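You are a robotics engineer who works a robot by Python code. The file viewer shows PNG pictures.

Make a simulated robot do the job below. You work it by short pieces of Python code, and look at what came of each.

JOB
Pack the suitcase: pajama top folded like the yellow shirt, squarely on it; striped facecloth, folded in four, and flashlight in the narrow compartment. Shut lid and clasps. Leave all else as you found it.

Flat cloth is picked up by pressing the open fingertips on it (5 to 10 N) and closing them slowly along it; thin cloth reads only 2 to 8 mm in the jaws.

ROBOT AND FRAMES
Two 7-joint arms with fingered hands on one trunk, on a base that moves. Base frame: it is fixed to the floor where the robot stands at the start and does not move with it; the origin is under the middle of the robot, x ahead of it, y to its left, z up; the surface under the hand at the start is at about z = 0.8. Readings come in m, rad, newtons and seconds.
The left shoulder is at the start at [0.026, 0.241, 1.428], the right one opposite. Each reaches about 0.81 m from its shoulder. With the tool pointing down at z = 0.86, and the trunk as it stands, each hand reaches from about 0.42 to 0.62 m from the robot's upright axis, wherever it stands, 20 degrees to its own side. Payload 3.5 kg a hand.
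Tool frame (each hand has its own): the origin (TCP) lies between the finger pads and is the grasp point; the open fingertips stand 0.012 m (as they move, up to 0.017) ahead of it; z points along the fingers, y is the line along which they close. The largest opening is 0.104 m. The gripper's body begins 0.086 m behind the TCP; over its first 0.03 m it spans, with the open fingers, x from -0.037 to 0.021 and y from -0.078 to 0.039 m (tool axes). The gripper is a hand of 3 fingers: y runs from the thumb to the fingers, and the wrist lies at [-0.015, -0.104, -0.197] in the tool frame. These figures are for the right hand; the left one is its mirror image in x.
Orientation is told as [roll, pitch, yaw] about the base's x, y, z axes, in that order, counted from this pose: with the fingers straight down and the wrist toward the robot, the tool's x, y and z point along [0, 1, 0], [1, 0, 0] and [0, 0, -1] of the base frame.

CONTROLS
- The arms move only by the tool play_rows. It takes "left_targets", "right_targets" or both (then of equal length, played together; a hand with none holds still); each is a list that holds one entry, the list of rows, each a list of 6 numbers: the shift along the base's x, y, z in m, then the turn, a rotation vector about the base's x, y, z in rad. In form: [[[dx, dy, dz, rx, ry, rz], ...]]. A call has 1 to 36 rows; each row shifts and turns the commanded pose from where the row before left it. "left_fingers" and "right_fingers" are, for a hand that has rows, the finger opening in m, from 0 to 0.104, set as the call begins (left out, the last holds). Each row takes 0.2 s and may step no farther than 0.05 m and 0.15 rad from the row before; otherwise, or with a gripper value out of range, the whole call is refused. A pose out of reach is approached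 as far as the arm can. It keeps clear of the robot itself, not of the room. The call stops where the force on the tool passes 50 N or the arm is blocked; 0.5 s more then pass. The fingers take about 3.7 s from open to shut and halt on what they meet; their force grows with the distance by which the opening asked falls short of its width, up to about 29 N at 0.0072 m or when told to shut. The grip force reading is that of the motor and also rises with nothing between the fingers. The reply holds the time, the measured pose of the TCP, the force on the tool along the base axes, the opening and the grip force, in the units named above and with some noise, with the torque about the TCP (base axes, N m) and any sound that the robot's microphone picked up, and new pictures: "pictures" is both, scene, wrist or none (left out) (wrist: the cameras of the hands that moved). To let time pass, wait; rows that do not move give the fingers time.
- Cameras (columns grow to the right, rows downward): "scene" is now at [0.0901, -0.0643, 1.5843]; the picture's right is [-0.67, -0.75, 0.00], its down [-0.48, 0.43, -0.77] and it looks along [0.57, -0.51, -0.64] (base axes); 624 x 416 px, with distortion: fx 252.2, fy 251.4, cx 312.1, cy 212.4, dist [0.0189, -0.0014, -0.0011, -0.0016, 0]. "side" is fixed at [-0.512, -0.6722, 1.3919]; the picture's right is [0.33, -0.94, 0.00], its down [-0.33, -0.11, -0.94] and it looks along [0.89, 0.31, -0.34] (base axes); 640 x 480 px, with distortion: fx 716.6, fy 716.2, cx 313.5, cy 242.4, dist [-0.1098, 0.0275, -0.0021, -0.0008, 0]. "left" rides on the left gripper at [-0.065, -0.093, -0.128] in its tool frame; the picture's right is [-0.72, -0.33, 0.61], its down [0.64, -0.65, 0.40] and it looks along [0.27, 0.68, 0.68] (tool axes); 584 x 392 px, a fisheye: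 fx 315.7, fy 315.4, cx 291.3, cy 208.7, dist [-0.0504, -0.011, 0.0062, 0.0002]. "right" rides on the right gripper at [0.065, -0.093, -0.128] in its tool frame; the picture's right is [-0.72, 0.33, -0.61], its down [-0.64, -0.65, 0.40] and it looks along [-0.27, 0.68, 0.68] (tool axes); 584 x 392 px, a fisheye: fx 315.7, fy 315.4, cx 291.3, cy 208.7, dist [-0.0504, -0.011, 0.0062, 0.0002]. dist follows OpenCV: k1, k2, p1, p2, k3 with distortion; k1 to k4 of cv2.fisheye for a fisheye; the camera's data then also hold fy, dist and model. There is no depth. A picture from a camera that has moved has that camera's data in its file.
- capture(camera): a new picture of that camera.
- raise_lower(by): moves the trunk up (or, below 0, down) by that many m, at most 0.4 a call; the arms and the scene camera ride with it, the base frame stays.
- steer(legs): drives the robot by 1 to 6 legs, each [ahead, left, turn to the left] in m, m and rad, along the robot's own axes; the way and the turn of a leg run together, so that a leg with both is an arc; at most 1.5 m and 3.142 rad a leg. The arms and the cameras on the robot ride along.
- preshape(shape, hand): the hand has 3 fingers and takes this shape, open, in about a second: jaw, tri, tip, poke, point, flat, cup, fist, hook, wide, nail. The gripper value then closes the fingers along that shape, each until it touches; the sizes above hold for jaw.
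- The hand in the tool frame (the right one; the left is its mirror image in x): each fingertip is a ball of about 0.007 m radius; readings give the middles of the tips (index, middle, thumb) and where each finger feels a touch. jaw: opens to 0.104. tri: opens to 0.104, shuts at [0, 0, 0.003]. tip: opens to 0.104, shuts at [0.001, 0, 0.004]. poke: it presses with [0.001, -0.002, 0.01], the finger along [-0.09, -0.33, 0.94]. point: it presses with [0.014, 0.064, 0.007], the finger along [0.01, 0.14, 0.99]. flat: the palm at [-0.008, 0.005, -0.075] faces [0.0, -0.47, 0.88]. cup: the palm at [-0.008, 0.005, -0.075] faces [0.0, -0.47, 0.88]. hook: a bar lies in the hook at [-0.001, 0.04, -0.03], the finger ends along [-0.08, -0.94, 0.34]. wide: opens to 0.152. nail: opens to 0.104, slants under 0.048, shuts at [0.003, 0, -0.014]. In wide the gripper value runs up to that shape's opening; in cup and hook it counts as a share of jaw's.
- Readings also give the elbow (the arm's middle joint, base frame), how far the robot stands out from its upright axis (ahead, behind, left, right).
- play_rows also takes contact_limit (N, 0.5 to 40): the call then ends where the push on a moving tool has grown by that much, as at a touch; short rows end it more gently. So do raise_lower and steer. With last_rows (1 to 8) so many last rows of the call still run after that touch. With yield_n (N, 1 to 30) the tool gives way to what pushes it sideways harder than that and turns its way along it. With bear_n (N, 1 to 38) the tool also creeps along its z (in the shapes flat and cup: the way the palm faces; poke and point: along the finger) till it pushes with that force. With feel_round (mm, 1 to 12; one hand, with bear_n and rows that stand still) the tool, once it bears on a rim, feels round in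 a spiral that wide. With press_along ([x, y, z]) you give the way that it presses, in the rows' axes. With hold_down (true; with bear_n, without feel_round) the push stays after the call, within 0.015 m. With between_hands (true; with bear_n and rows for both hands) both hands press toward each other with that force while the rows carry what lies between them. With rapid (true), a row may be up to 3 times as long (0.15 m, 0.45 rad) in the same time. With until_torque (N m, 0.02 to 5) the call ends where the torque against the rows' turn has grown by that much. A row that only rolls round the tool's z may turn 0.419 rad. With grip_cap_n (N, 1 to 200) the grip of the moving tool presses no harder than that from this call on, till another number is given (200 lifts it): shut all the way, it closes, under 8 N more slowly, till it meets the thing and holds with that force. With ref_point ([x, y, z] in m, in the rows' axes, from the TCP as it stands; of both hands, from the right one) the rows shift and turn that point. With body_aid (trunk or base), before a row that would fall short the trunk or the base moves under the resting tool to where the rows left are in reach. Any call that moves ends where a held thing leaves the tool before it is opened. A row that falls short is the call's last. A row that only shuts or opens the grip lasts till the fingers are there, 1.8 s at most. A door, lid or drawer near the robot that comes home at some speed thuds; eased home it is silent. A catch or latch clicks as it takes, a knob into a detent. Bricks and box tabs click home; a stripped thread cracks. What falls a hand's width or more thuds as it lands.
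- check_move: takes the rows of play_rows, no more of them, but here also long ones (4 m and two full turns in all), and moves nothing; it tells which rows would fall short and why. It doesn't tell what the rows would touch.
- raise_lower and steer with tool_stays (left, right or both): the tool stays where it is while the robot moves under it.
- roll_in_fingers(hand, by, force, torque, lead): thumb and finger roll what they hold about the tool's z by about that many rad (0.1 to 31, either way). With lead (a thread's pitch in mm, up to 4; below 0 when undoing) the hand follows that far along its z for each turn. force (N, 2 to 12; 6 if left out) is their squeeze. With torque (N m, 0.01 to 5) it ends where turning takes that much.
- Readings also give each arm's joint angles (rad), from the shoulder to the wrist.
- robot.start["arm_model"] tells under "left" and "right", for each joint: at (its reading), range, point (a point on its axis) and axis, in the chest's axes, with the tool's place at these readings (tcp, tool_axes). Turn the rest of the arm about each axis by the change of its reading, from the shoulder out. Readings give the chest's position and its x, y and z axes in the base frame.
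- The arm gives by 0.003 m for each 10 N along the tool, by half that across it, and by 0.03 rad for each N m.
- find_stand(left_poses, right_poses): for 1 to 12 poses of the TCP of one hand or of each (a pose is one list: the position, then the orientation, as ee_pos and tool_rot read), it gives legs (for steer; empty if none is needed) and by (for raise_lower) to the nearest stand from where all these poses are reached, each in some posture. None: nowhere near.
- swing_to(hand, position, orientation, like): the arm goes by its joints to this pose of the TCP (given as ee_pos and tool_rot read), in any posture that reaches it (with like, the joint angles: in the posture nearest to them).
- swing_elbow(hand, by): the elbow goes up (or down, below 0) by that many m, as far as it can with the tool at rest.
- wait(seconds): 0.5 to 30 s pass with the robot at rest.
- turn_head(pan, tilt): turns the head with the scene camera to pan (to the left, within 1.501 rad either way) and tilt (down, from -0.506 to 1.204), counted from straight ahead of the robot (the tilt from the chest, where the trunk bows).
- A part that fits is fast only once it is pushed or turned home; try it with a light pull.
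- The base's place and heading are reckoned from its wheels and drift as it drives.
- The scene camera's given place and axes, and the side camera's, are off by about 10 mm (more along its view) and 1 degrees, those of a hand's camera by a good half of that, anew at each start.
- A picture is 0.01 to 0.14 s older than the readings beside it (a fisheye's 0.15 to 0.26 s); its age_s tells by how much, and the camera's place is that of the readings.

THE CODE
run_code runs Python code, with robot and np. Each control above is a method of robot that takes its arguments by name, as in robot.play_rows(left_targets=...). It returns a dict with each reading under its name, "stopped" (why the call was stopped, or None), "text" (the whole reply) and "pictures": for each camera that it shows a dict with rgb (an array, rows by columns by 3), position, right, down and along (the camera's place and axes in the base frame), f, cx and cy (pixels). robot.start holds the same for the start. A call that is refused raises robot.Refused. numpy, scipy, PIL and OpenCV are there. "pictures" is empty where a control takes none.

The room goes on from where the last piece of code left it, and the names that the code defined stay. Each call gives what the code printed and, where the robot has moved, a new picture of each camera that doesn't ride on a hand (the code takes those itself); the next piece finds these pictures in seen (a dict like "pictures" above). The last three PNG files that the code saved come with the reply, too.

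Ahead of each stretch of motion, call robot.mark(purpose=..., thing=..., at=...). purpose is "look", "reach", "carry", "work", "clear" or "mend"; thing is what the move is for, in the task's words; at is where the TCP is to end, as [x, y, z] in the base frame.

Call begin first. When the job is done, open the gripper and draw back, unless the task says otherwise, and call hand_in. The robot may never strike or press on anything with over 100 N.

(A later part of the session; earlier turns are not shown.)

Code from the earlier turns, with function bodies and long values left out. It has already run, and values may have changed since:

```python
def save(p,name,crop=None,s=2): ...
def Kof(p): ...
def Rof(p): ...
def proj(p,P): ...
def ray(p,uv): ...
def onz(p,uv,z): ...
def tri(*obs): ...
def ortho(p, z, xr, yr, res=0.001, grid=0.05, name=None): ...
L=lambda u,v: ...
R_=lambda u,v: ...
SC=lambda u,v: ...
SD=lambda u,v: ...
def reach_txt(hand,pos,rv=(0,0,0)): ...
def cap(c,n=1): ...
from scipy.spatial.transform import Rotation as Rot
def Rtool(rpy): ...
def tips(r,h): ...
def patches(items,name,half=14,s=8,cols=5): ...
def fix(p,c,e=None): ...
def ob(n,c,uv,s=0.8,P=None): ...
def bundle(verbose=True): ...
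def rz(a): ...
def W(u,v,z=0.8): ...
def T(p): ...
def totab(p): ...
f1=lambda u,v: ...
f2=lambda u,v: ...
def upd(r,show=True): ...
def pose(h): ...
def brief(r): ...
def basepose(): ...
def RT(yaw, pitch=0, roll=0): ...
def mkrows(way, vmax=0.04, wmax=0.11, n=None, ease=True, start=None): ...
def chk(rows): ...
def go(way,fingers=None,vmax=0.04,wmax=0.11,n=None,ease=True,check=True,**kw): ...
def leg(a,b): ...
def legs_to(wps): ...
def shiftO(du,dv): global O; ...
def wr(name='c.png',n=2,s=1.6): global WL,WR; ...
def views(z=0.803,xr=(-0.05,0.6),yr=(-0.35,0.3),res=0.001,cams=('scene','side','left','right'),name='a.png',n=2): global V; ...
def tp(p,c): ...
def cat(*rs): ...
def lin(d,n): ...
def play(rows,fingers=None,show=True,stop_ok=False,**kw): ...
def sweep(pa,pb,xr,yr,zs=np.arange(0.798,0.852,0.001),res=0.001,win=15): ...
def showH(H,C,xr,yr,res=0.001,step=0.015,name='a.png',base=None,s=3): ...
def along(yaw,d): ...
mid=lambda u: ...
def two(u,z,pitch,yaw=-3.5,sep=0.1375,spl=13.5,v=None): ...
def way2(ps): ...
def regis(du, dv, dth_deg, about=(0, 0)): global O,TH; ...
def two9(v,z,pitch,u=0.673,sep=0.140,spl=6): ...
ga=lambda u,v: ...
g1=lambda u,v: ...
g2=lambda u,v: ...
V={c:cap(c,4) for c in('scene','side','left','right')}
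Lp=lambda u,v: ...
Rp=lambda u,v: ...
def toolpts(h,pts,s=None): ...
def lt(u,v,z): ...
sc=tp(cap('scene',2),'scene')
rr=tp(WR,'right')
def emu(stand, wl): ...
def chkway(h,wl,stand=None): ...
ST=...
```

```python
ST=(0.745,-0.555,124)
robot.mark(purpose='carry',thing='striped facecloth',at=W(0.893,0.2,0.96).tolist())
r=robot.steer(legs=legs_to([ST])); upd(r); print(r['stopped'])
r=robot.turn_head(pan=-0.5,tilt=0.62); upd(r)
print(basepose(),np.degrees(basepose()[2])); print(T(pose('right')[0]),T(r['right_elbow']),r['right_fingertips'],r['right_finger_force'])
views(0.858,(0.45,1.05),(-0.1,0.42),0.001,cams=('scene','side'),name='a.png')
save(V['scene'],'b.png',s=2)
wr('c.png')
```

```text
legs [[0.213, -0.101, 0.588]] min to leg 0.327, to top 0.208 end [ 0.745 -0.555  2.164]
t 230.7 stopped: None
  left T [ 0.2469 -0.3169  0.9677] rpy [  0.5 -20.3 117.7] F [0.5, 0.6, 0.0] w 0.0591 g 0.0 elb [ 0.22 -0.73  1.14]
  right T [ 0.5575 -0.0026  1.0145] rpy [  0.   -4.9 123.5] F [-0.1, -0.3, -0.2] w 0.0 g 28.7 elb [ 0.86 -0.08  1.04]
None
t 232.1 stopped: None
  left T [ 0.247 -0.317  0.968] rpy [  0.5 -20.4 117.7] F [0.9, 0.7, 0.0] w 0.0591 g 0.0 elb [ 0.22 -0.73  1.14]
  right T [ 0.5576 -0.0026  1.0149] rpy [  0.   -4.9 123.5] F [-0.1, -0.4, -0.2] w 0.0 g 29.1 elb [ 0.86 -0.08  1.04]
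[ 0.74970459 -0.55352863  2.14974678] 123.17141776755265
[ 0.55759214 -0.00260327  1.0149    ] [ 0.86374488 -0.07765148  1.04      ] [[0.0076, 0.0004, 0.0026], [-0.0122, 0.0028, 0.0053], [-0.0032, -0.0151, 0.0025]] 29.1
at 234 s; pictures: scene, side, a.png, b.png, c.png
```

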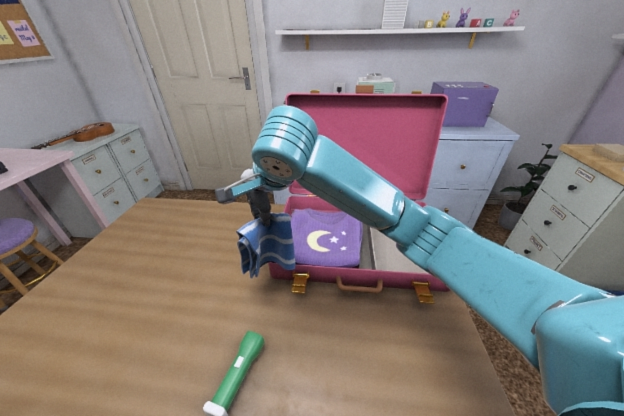

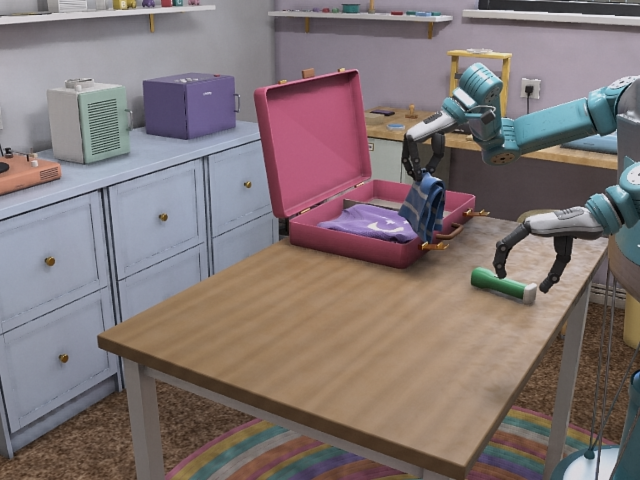

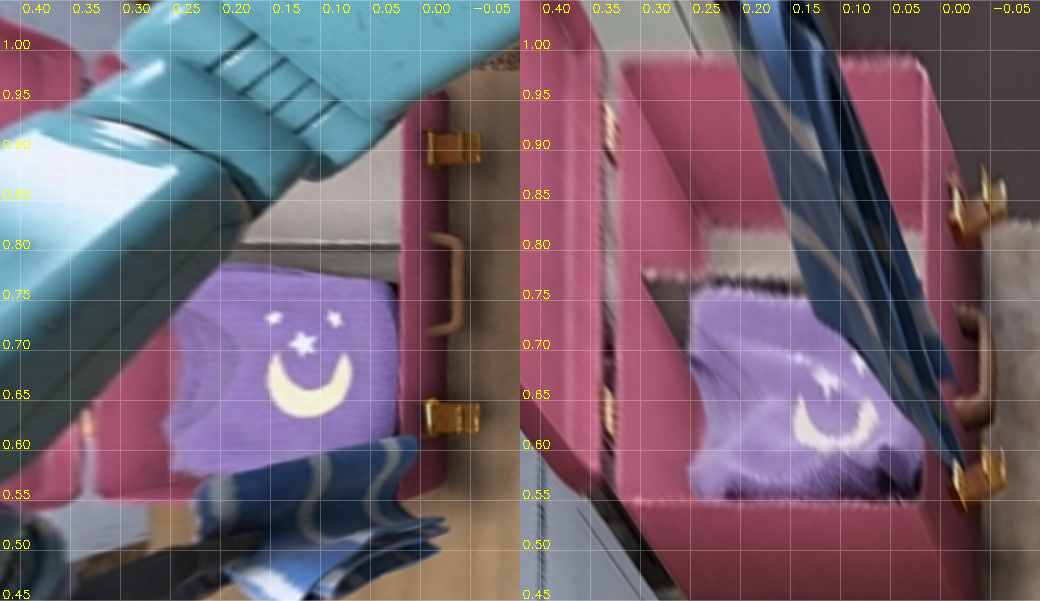

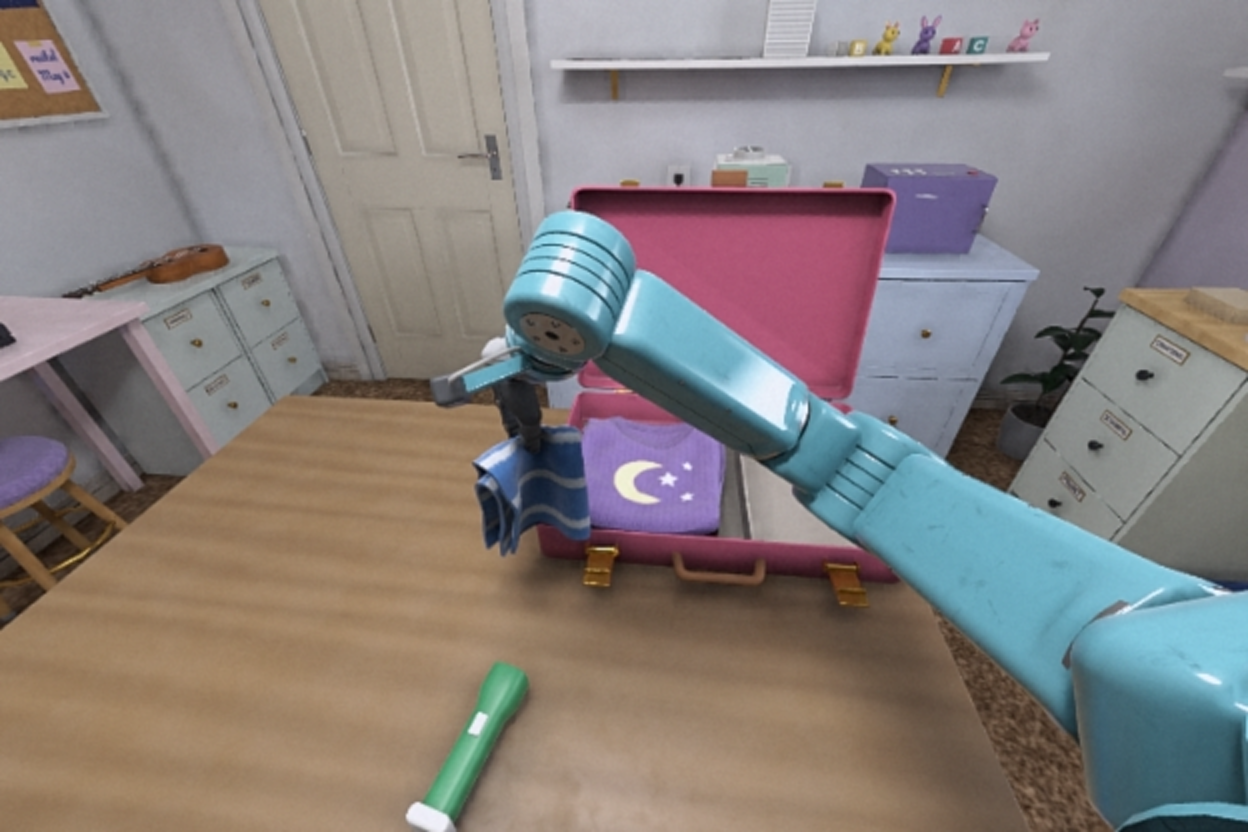

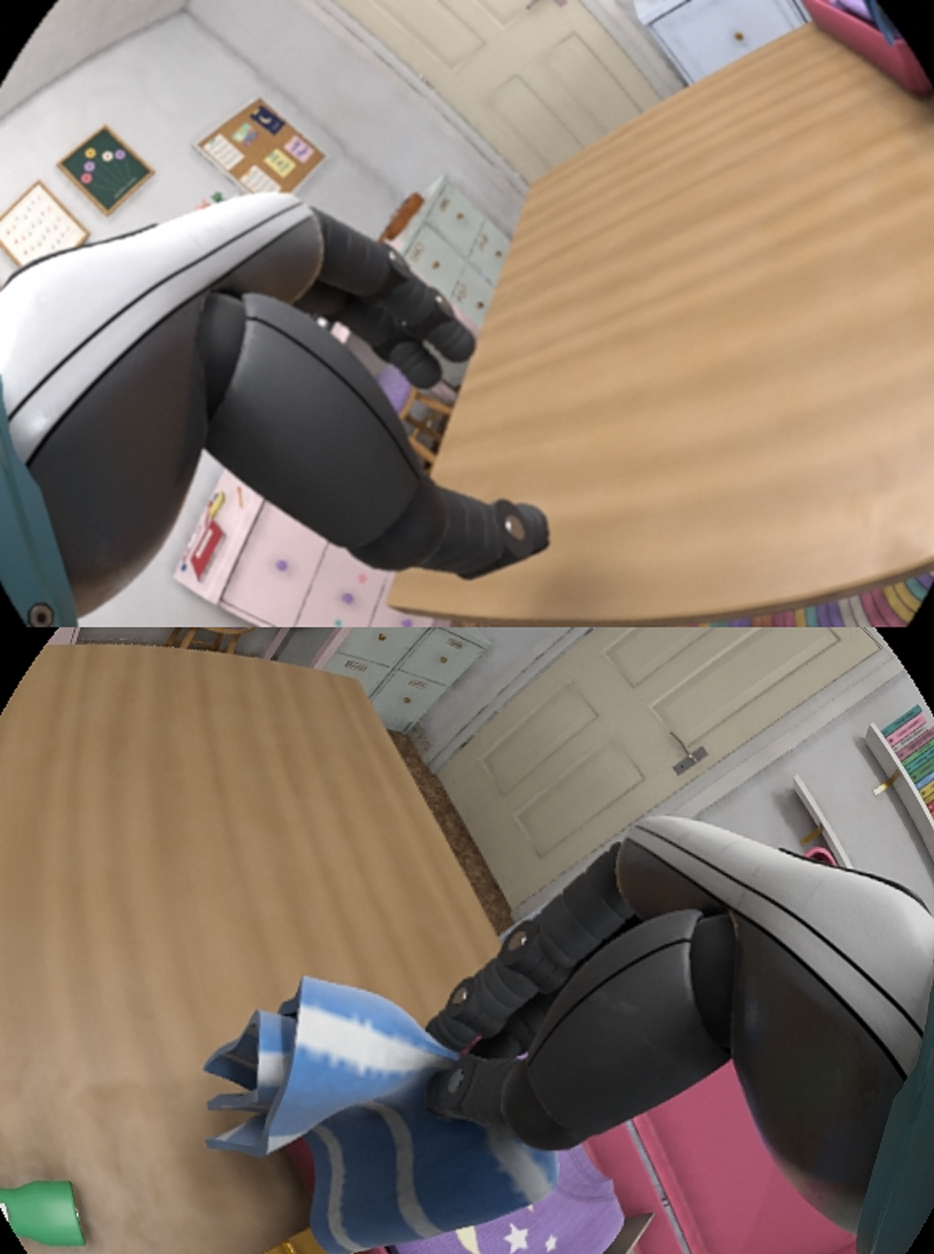

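```python
r=go({'right':[(W(0.74,0.12,1.02),RT(105,20)),(W(0.875,0.18,1.0),RT(92,35)),(W(0.893,0.195,0.955),RT(90,42))]},vmax=0.03,wmax=0.09)
print(r['right_fingertips'],r['right_finger_force'])
wr('c.png')
SDp=cap('side',2);SCp=cap('scene',2)
save(SDp,'a.png',crop=(340,90,540,260),s=5)
save(SCp,'b.png',crop=(320,140,520,310),s=5)
```

```text
t 237.9 stopped: None
  left T [ 0.2471 -0.3169  0.968 ] rpy [  0.5 -20.4 117.7] F [0.9, 0.4, -0.5] w 0.0591 g 0.0 elb [ 0.22 -0.73  1.14]
  right T [0.8931 0.194  0.9547] rpy [ -0.1 -42.1  89.8] F [-0.3, -1.1, 2.0] w 0.0 g 29.0 elb [ 1.13 -0.17  1.09]
   right joints allow a turn about the tool's z of [5.585, -5.934]
[[0.0076, 0.0004, 0.0026], [-0.0122, 0.005, 0.0069], [-0.006, -0.0145, 0.0022]] 29.0
at 238 s; pictures: scene, side, c.png, a.png, b.png
```

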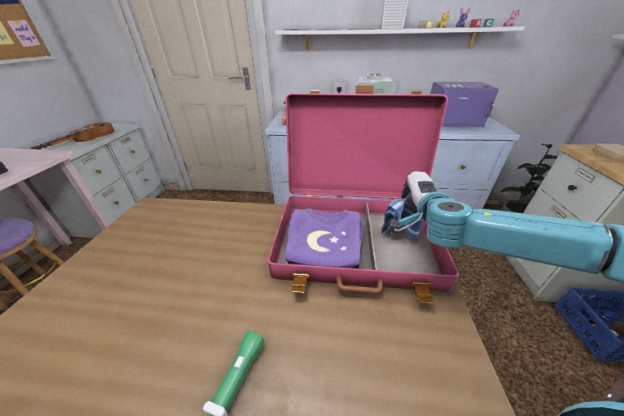

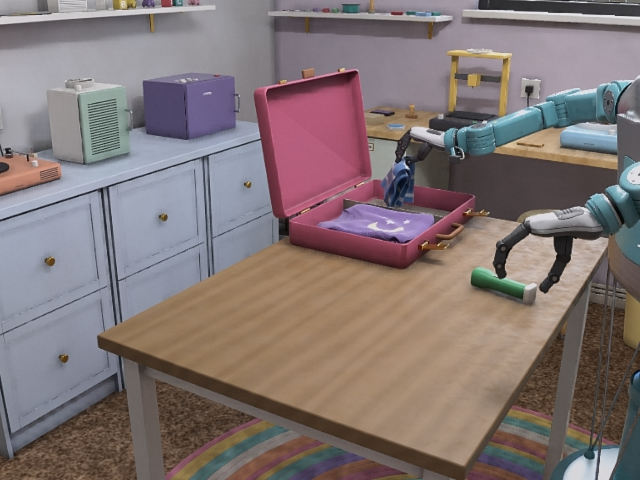

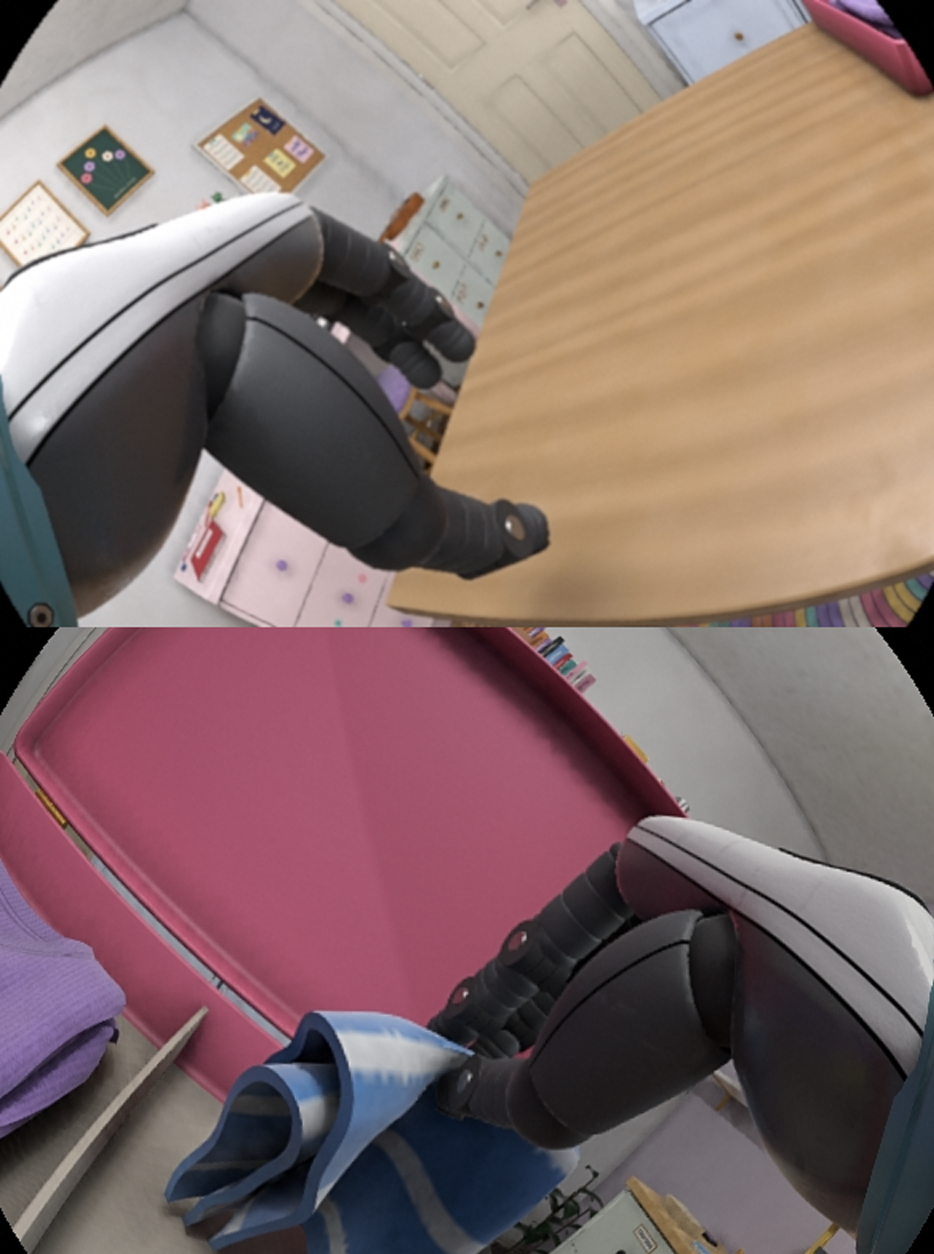

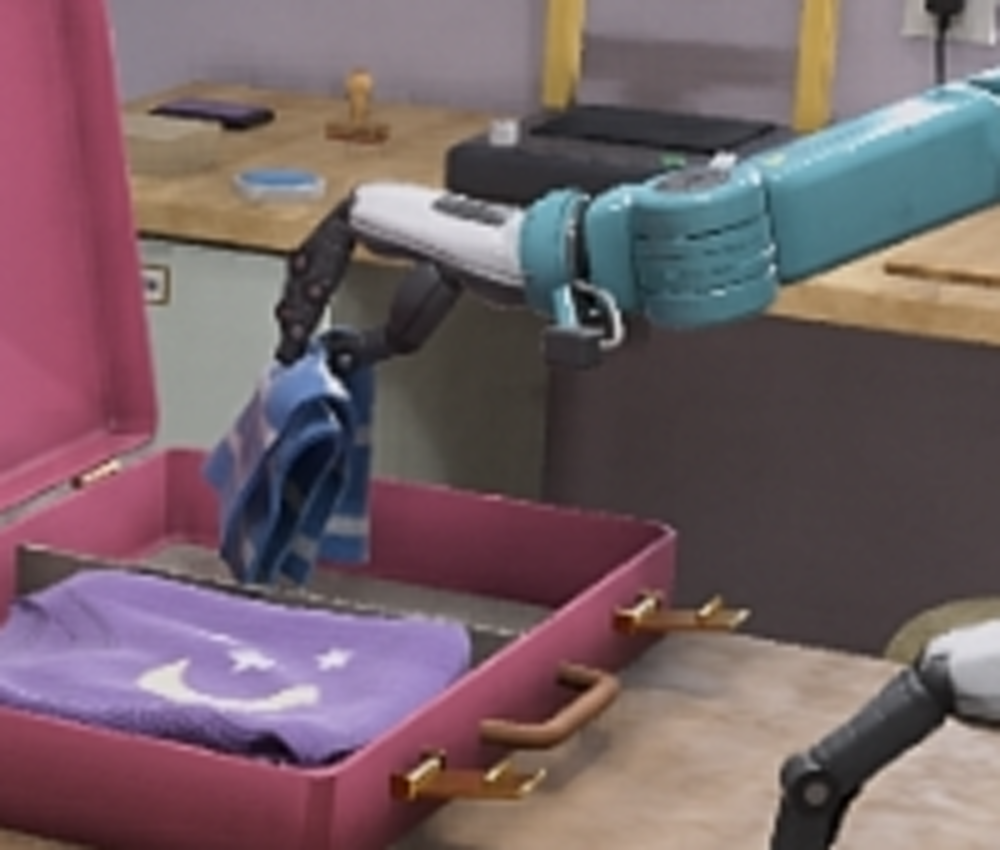

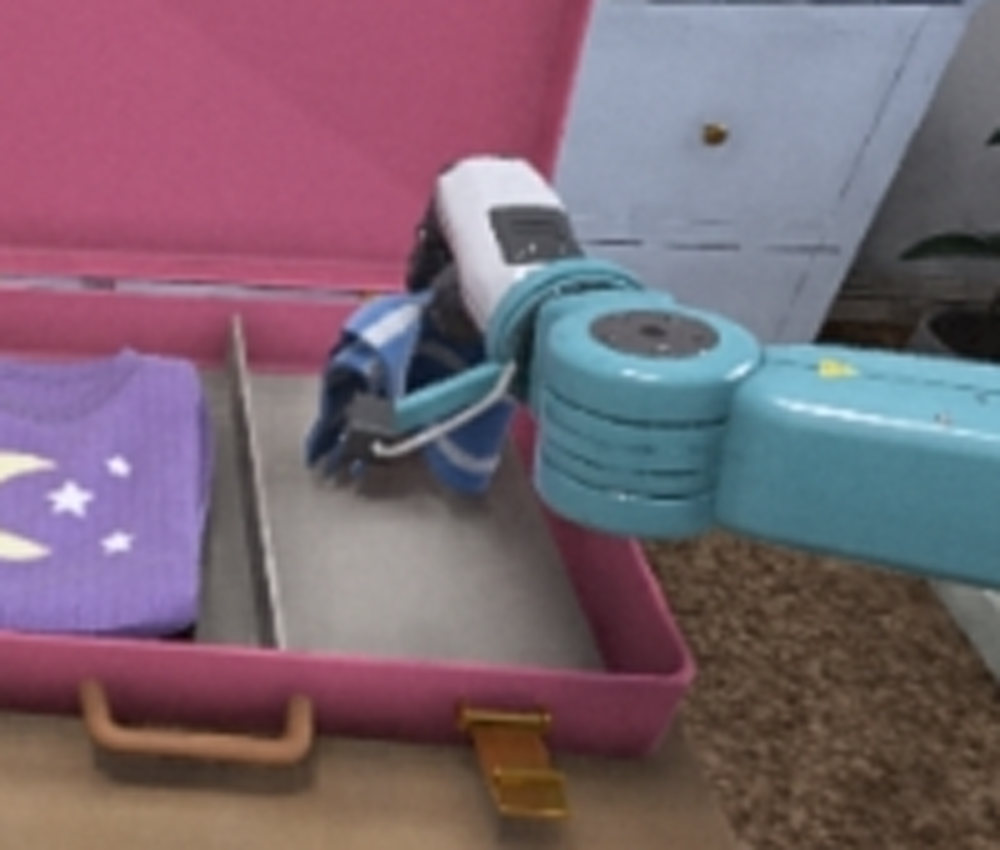

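```python
sc=tp(SCp,'scene'); rr=tp(WR,'right'); sd=tp(SDp,'side')
f5=lambda o,p:(o[0]+p[0]/5,o[1]+p[1]/5)
print(tri((sc,f5((320,140),(308,463))),(rr,(168/1.6,(1198-627)/1.6))))
print(tri((sc,f5((320,140),(322,477))),(rr,(185/1.6,(1222-627)/1.6))))
print(tri((sc,f5((320,140),(485,490))),(sd,f5((340,90),(365,562)))))
# side silhouette far point, assuming u=0.89
for px in [(205,470),(310,355),(240,580),(305,585)]:
    d=ray(sd,f5((340,90),px))[0]; 
    for u in (0.85,0.893): print(px,u,(sd['position']+d*(u-sd['position'][0])/d[0]).round(3))
for px in [(237,318),(283,648),(690,675),(607,668)]:
    print(onz(sc,f5((320,140),px),0.853))
```

```text
(array([0.849 , 0.1917, 0.827 ]), array([0.0006, 0.0006]))
(array([0.863 , 0.2051, 0.805 ]), array([0.001, 0.001]))
(array([0.9487, 0.1794, 0.8226]), array([0.0017, 0.0017]))
(205, 470) 0.85 [0.85  0.229 0.89 ]
(205, 470) 0.893 [0.893 0.25  0.876]
(310, 355) 0.85 [0.85  0.171 0.959]
(310, 355) 0.893 [0.893 0.191 0.948]
(240, 580) 0.85 [0.85  0.206 0.833]
(240, 580) 0.893 [0.893 0.227 0.818]
(305, 585) 0.85 [0.85  0.169 0.836]
(305, 585) 0.893 [0.893 0.188 0.821]
[[0.81328656 0.30475949 0.853     ]]
[[0.81104582 0.02433795 0.853     ]]
[[0.99698993 0.02447516 0.853     ]]
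[[0.96021984 0.02532884 0.853     ]]
at 238 s; pictures: none, as the robot has not moved
```

```python
robot.mark(purpose='carry',thing='striped facecloth',at=W(0.9,0.262,0.84).tolist())
a=mkrows({'right':[(W(0.897,0.13,0.958),RT(90,25)),(W(0.899,0.08,0.945),RT(90,12))]},vmax=0.025,wmax=0.09)
b=mkrows({'right':[(W(0.9,0.092,0.929),RT(90,9)),(W(0.9,0.13,0.918),RT(90,7)),(W(0.9,0.175,0.904),RT(90,5)),(W(0.9,0.21,0.885),RT(90,5)),(W(0.9,0.235,0.866),RT(90,5))]},vmax=0.013,start={'right':(W(0.899,0.08,0.945),RT(90,12))})
rows={'right':np.vstack([a['right'],b['right']])}; print(len(rows['right']),chk(rows)[:100])
r=play(rows)
print(r['right_fingertips'],r['right_finger_force'])
wr('c.png')
SDp=cap('side',2);SCp=cap('scene',2)
save(SDp,'a.png',crop=(340,90,540,260),s=5)
save(SCp,'b.png',crop=(320,140,520,310),s=5)
```

```text
24 every row is in reach
t 243.3 stopped: None
  left T [ 0.2471 -0.3168  0.968 ] rpy [  0.5 -20.3 117.7] F [0.7, 1.0, -0.2] w 0.0591 g 0.0 elb [ 0.22 -0.73  1.14]
  right T [0.8997 0.2355 0.8662] rpy [ 0.2 -5.1 90.1] F [0.4, -0.7, 0.6] w 0.0 g 28.6 elb [ 1.01 -0.08  1.23]
   right joints allow a turn about the tool's z of [1.222, -1.047]
[[0.0059, -0.0011, 0.0027], [-0.0123, 0.0042, 0.0056], [-0.0064, -0.0149, 0.0031]] 28.6
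at 243 s; pictures: scene, side, c.png, a.png, b.png
```

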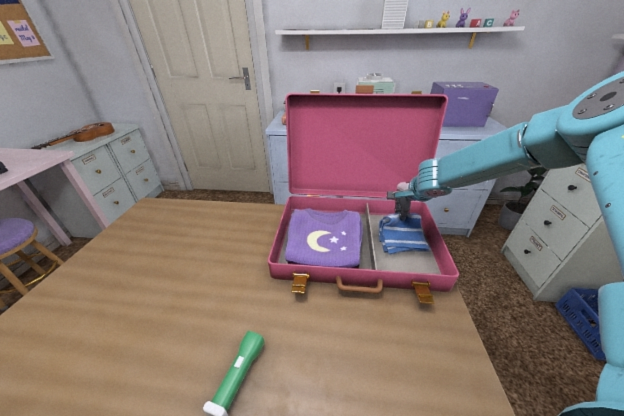

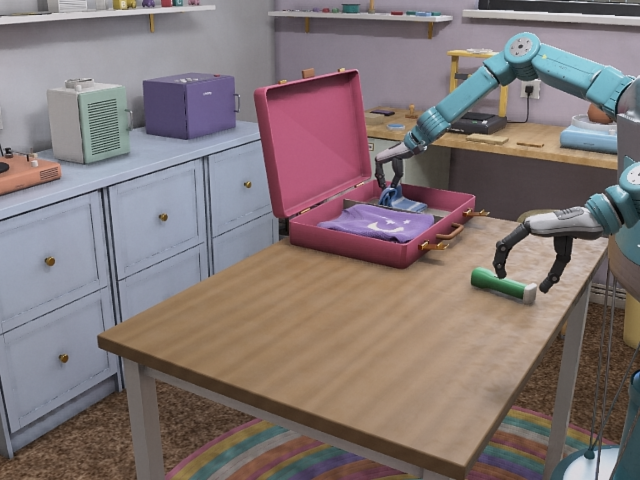

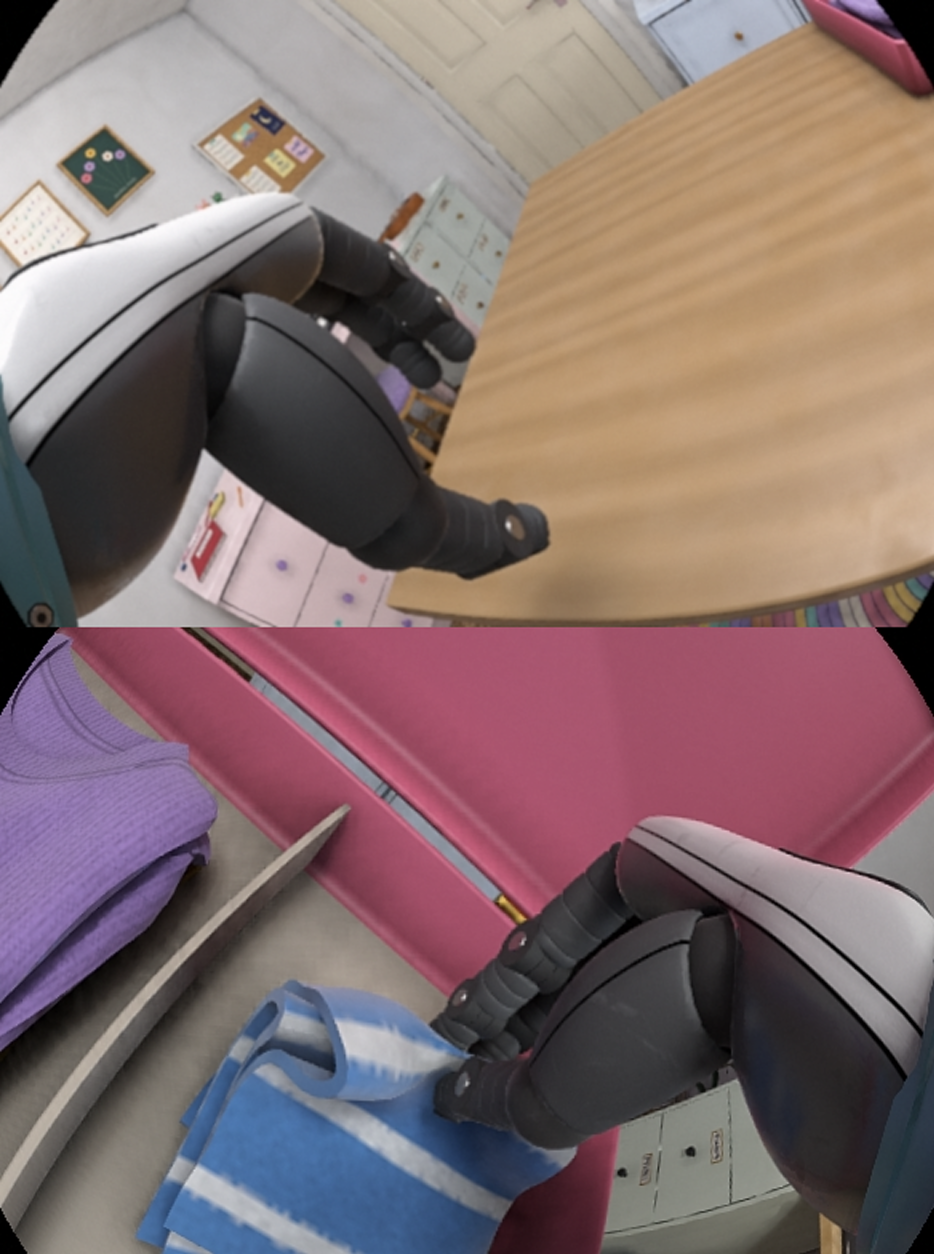

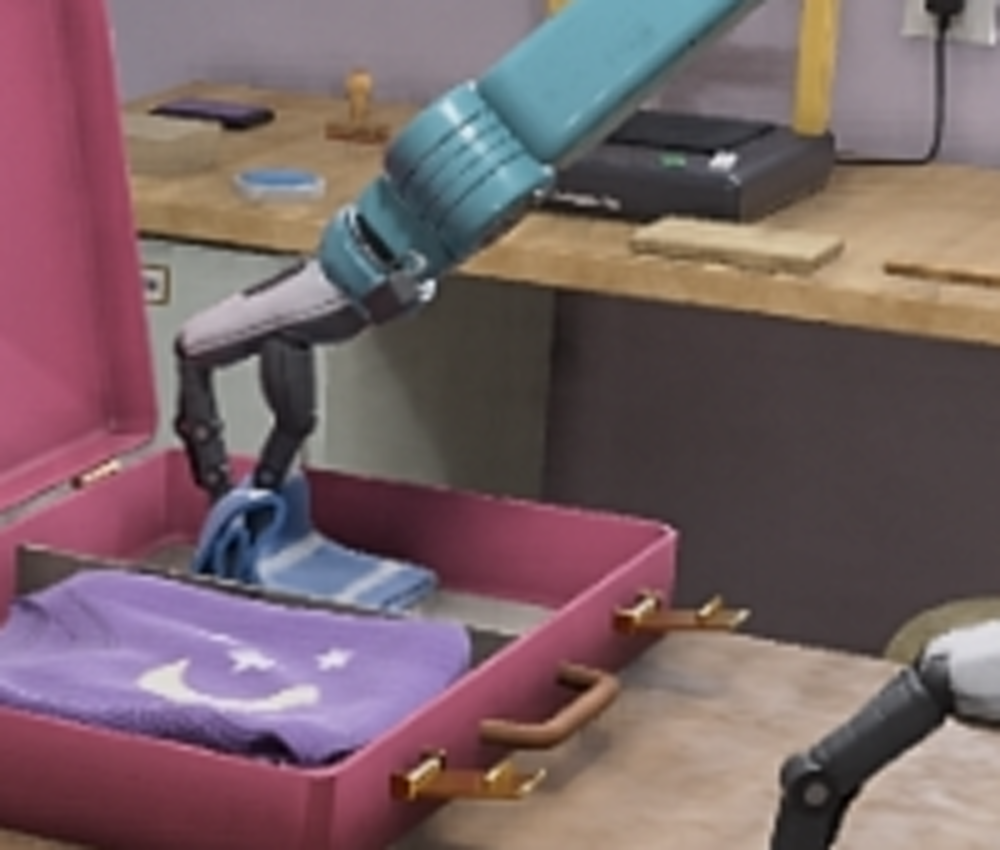

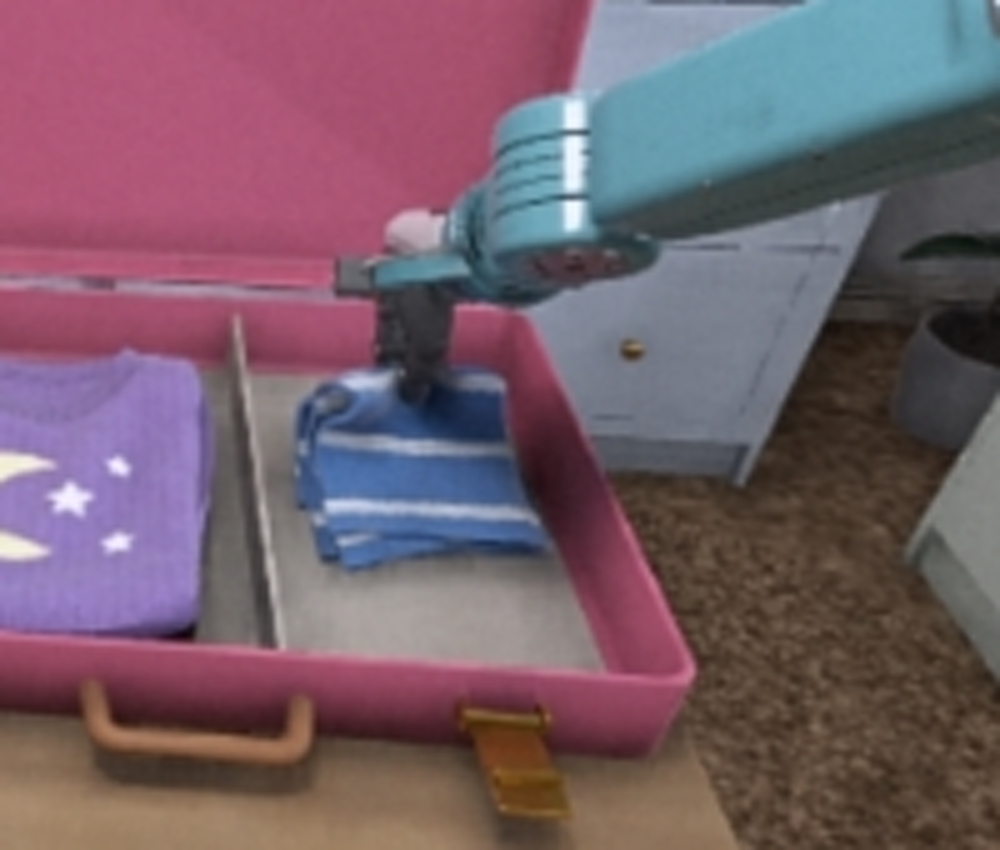

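```python
r=go({'right':[(W(0.898,0.258,0.853),RT(90,4)),(W(0.896,0.275,0.841),RT(90,3))]},vmax=0.01)
print(r['right_fingertips'],r['right_finger_force'])
wr('c.png')
SDp=cap('side',2);SCp=cap('scene',2)
save(SDp,'a.png',crop=(340,90,540,260),s=5)
save(SCp,'b.png',crop=(320,140,520,310),s=5)
```

```text
t 245.1 stopped: None
  left T [ 0.247  -0.317   0.9681] rpy [  0.5 -20.4 117.7] F [0.7, 0.8, 0.0] w 0.0591 g 0.1 elb [ 0.22 -0.73  1.14]
  right T [0.8962 0.2746 0.8411] rpy [-0.1 -3.1 90.1] F [0.5, -0.6, 0.3] w 0.0 g 29.2 elb [ 0.97 -0.06  1.19]
   right joints allow a turn about the tool's z of [0.524, 0.0]
[[0.0059, -0.0011, 0.0027], [-0.0123, 0.0042, 0.0056], [-0.0064, -0.0149, 0.0031]] 29.2
at 245 s; pictures: scene, side, c.png, a.png, b.png
```

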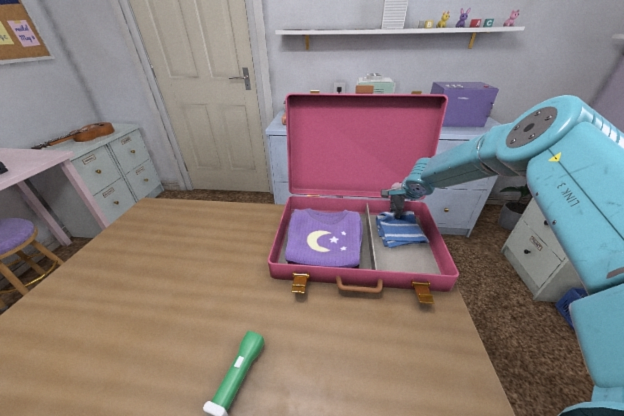

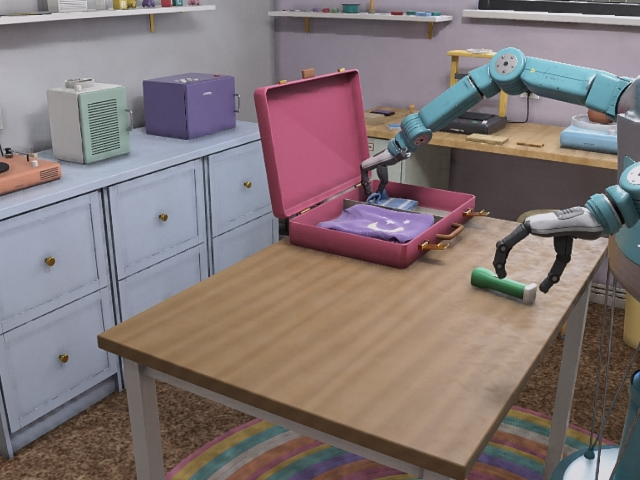

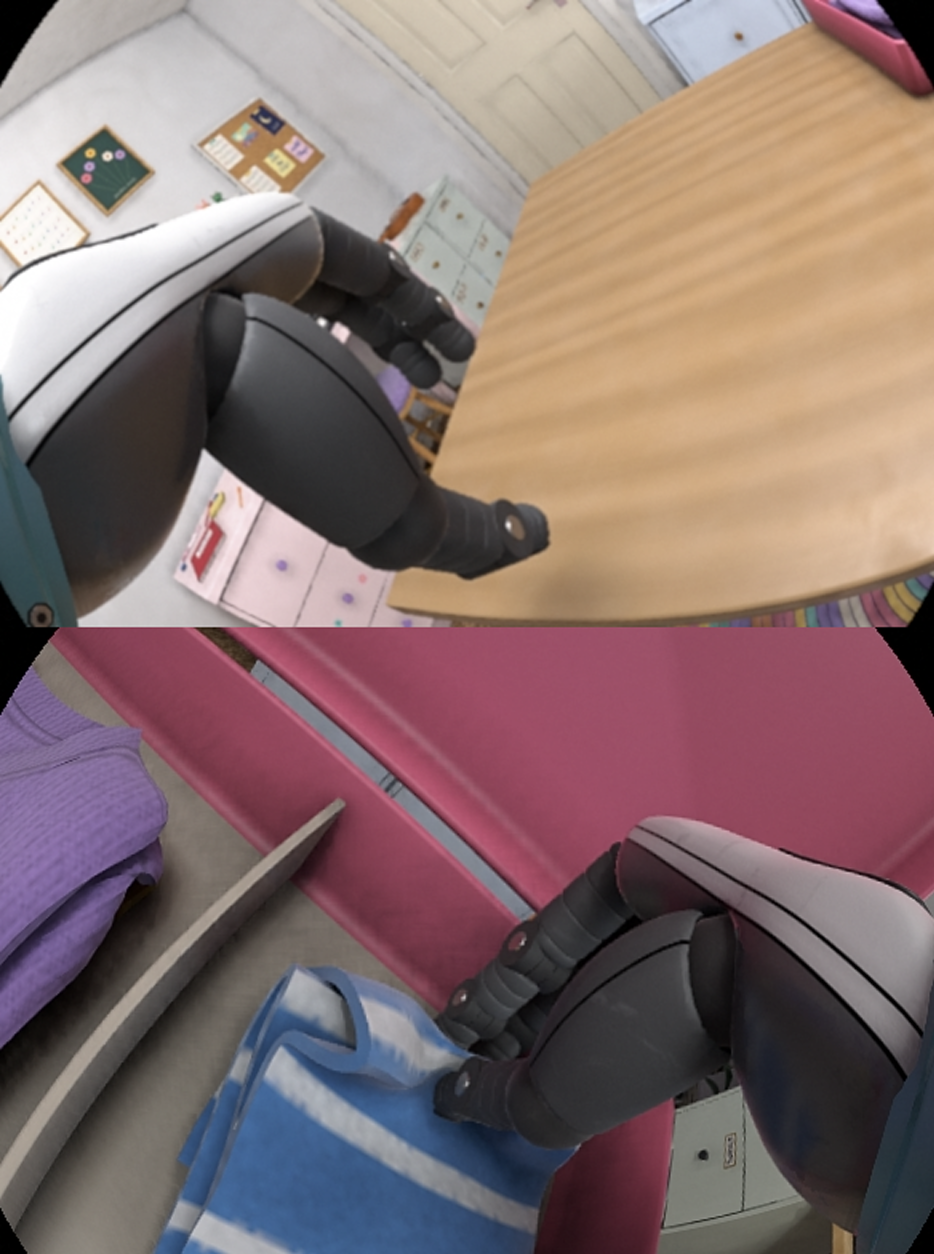

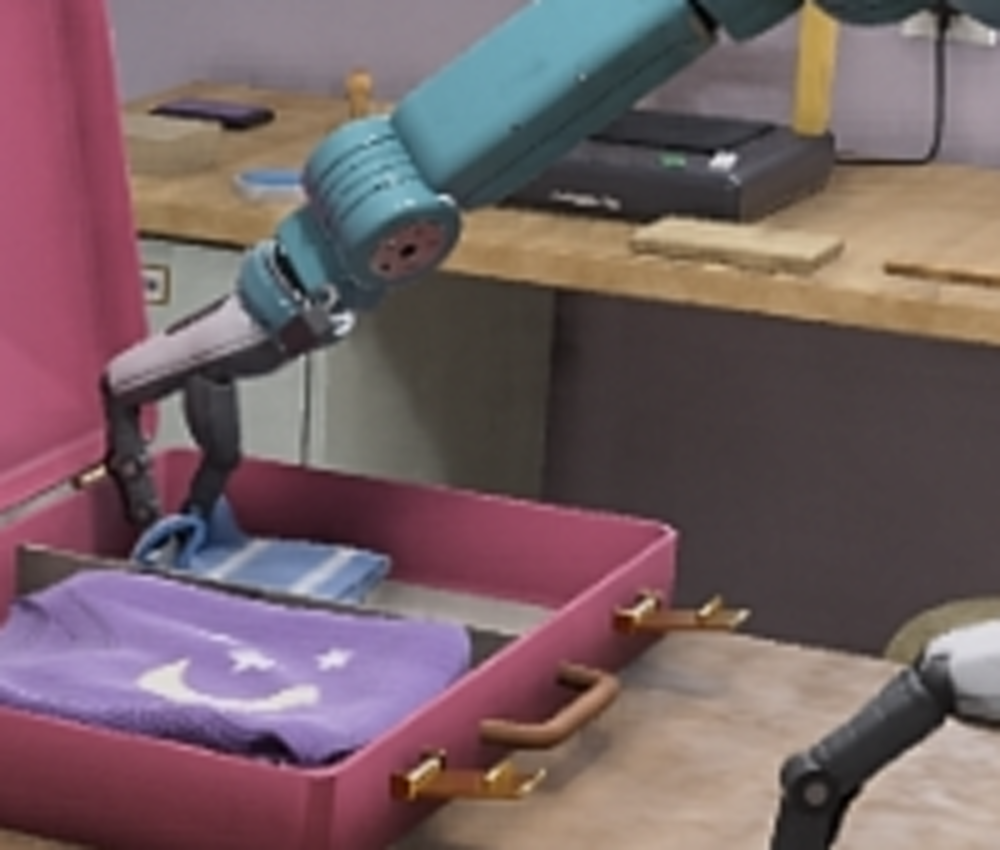

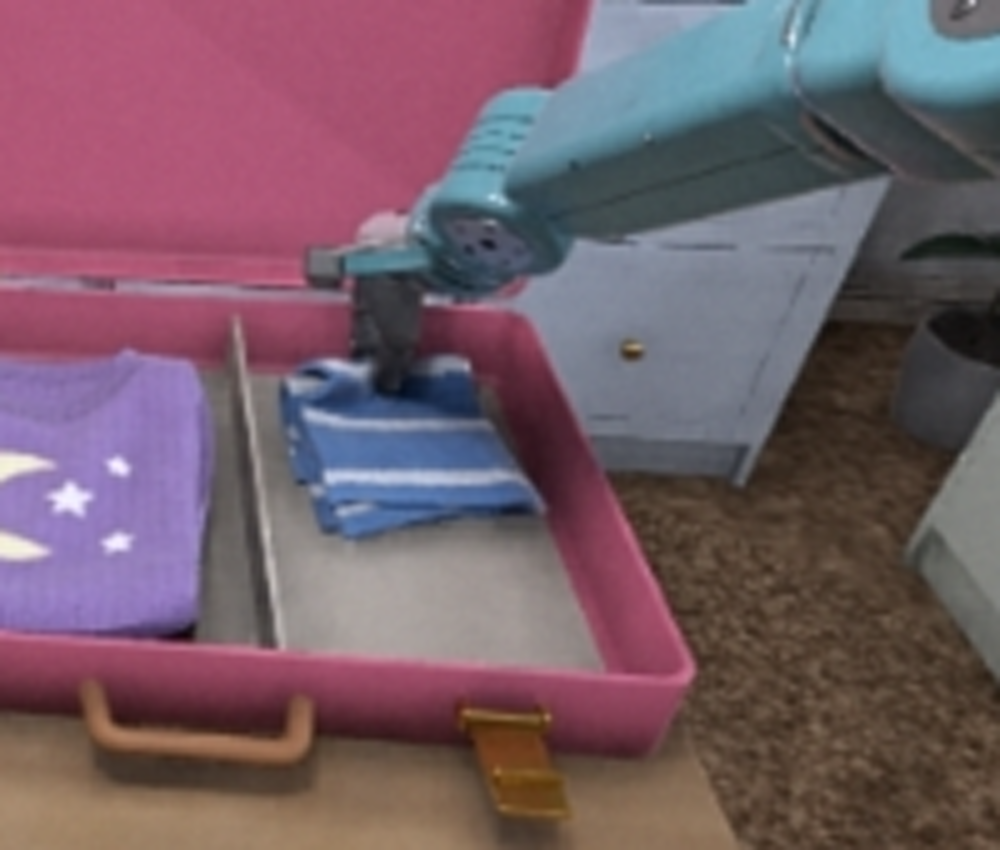

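```python
robot.mark(purpose='clear',thing='striped facecloth',at=W(0.885,0.19,0.93).tolist())
r=play({'right':np.vstack([np.zeros((3,6)),lin([0,0.002,0.006],2)])},{'right':0.024})
r=go({'right':[(W(0.896,0.272,0.875),RT(90,4)),(W(0.89,0.235,0.915),RT(91,5)),(W(0.885,0.18,0.935),RT(94,5))]},vmax=0.025)
wr('c.png')
SDp=cap('side',2);SCp=cap('scene',3)
save(SDp,'a.png',crop=(340,90,540,260),s=5)
save(SCp,'b.png',crop=(320,140,520,310),s=5)
```

```text
t 247.2 stopped: None
  left T [ 0.247 -0.317  0.968] rpy [  0.5 -20.4 117.8] F [0.8, 0.6, 0.1] w 0.0591 g 0.1 elb [ 0.22 -0.73  1.14]
  right T [0.8964 0.2765 0.8473] rpy [-0.2 -3.1 90.1] F [0.0, 0.1, -0.1] w 0.0242 g 0.1 elb [ 0.97 -0.06  1.2 ]
   right joints allow a turn about the tool's z of [0.698, 0.0]
t 249.4 stopped: None
  left T [ 0.247 -0.317  0.968] rpy [  0.5 -20.4 117.8] F [1.0, 0.7, -0.5] w 0.0591 g 0.1 elb [ 0.22 -0.73  1.14]
  right T [0.8847 0.1799 0.9342] rpy [ 0.3 -4.5 94.1] F [0.2, -0.1, 0.1] w 0.0242 g 0.1 elb [ 1.05 -0.12  1.28]
   right joints allow a turn about the tool's z of [2.094, -1.92]
at 249 s; pictures: scene, side, c.png, a.png, b.png
```

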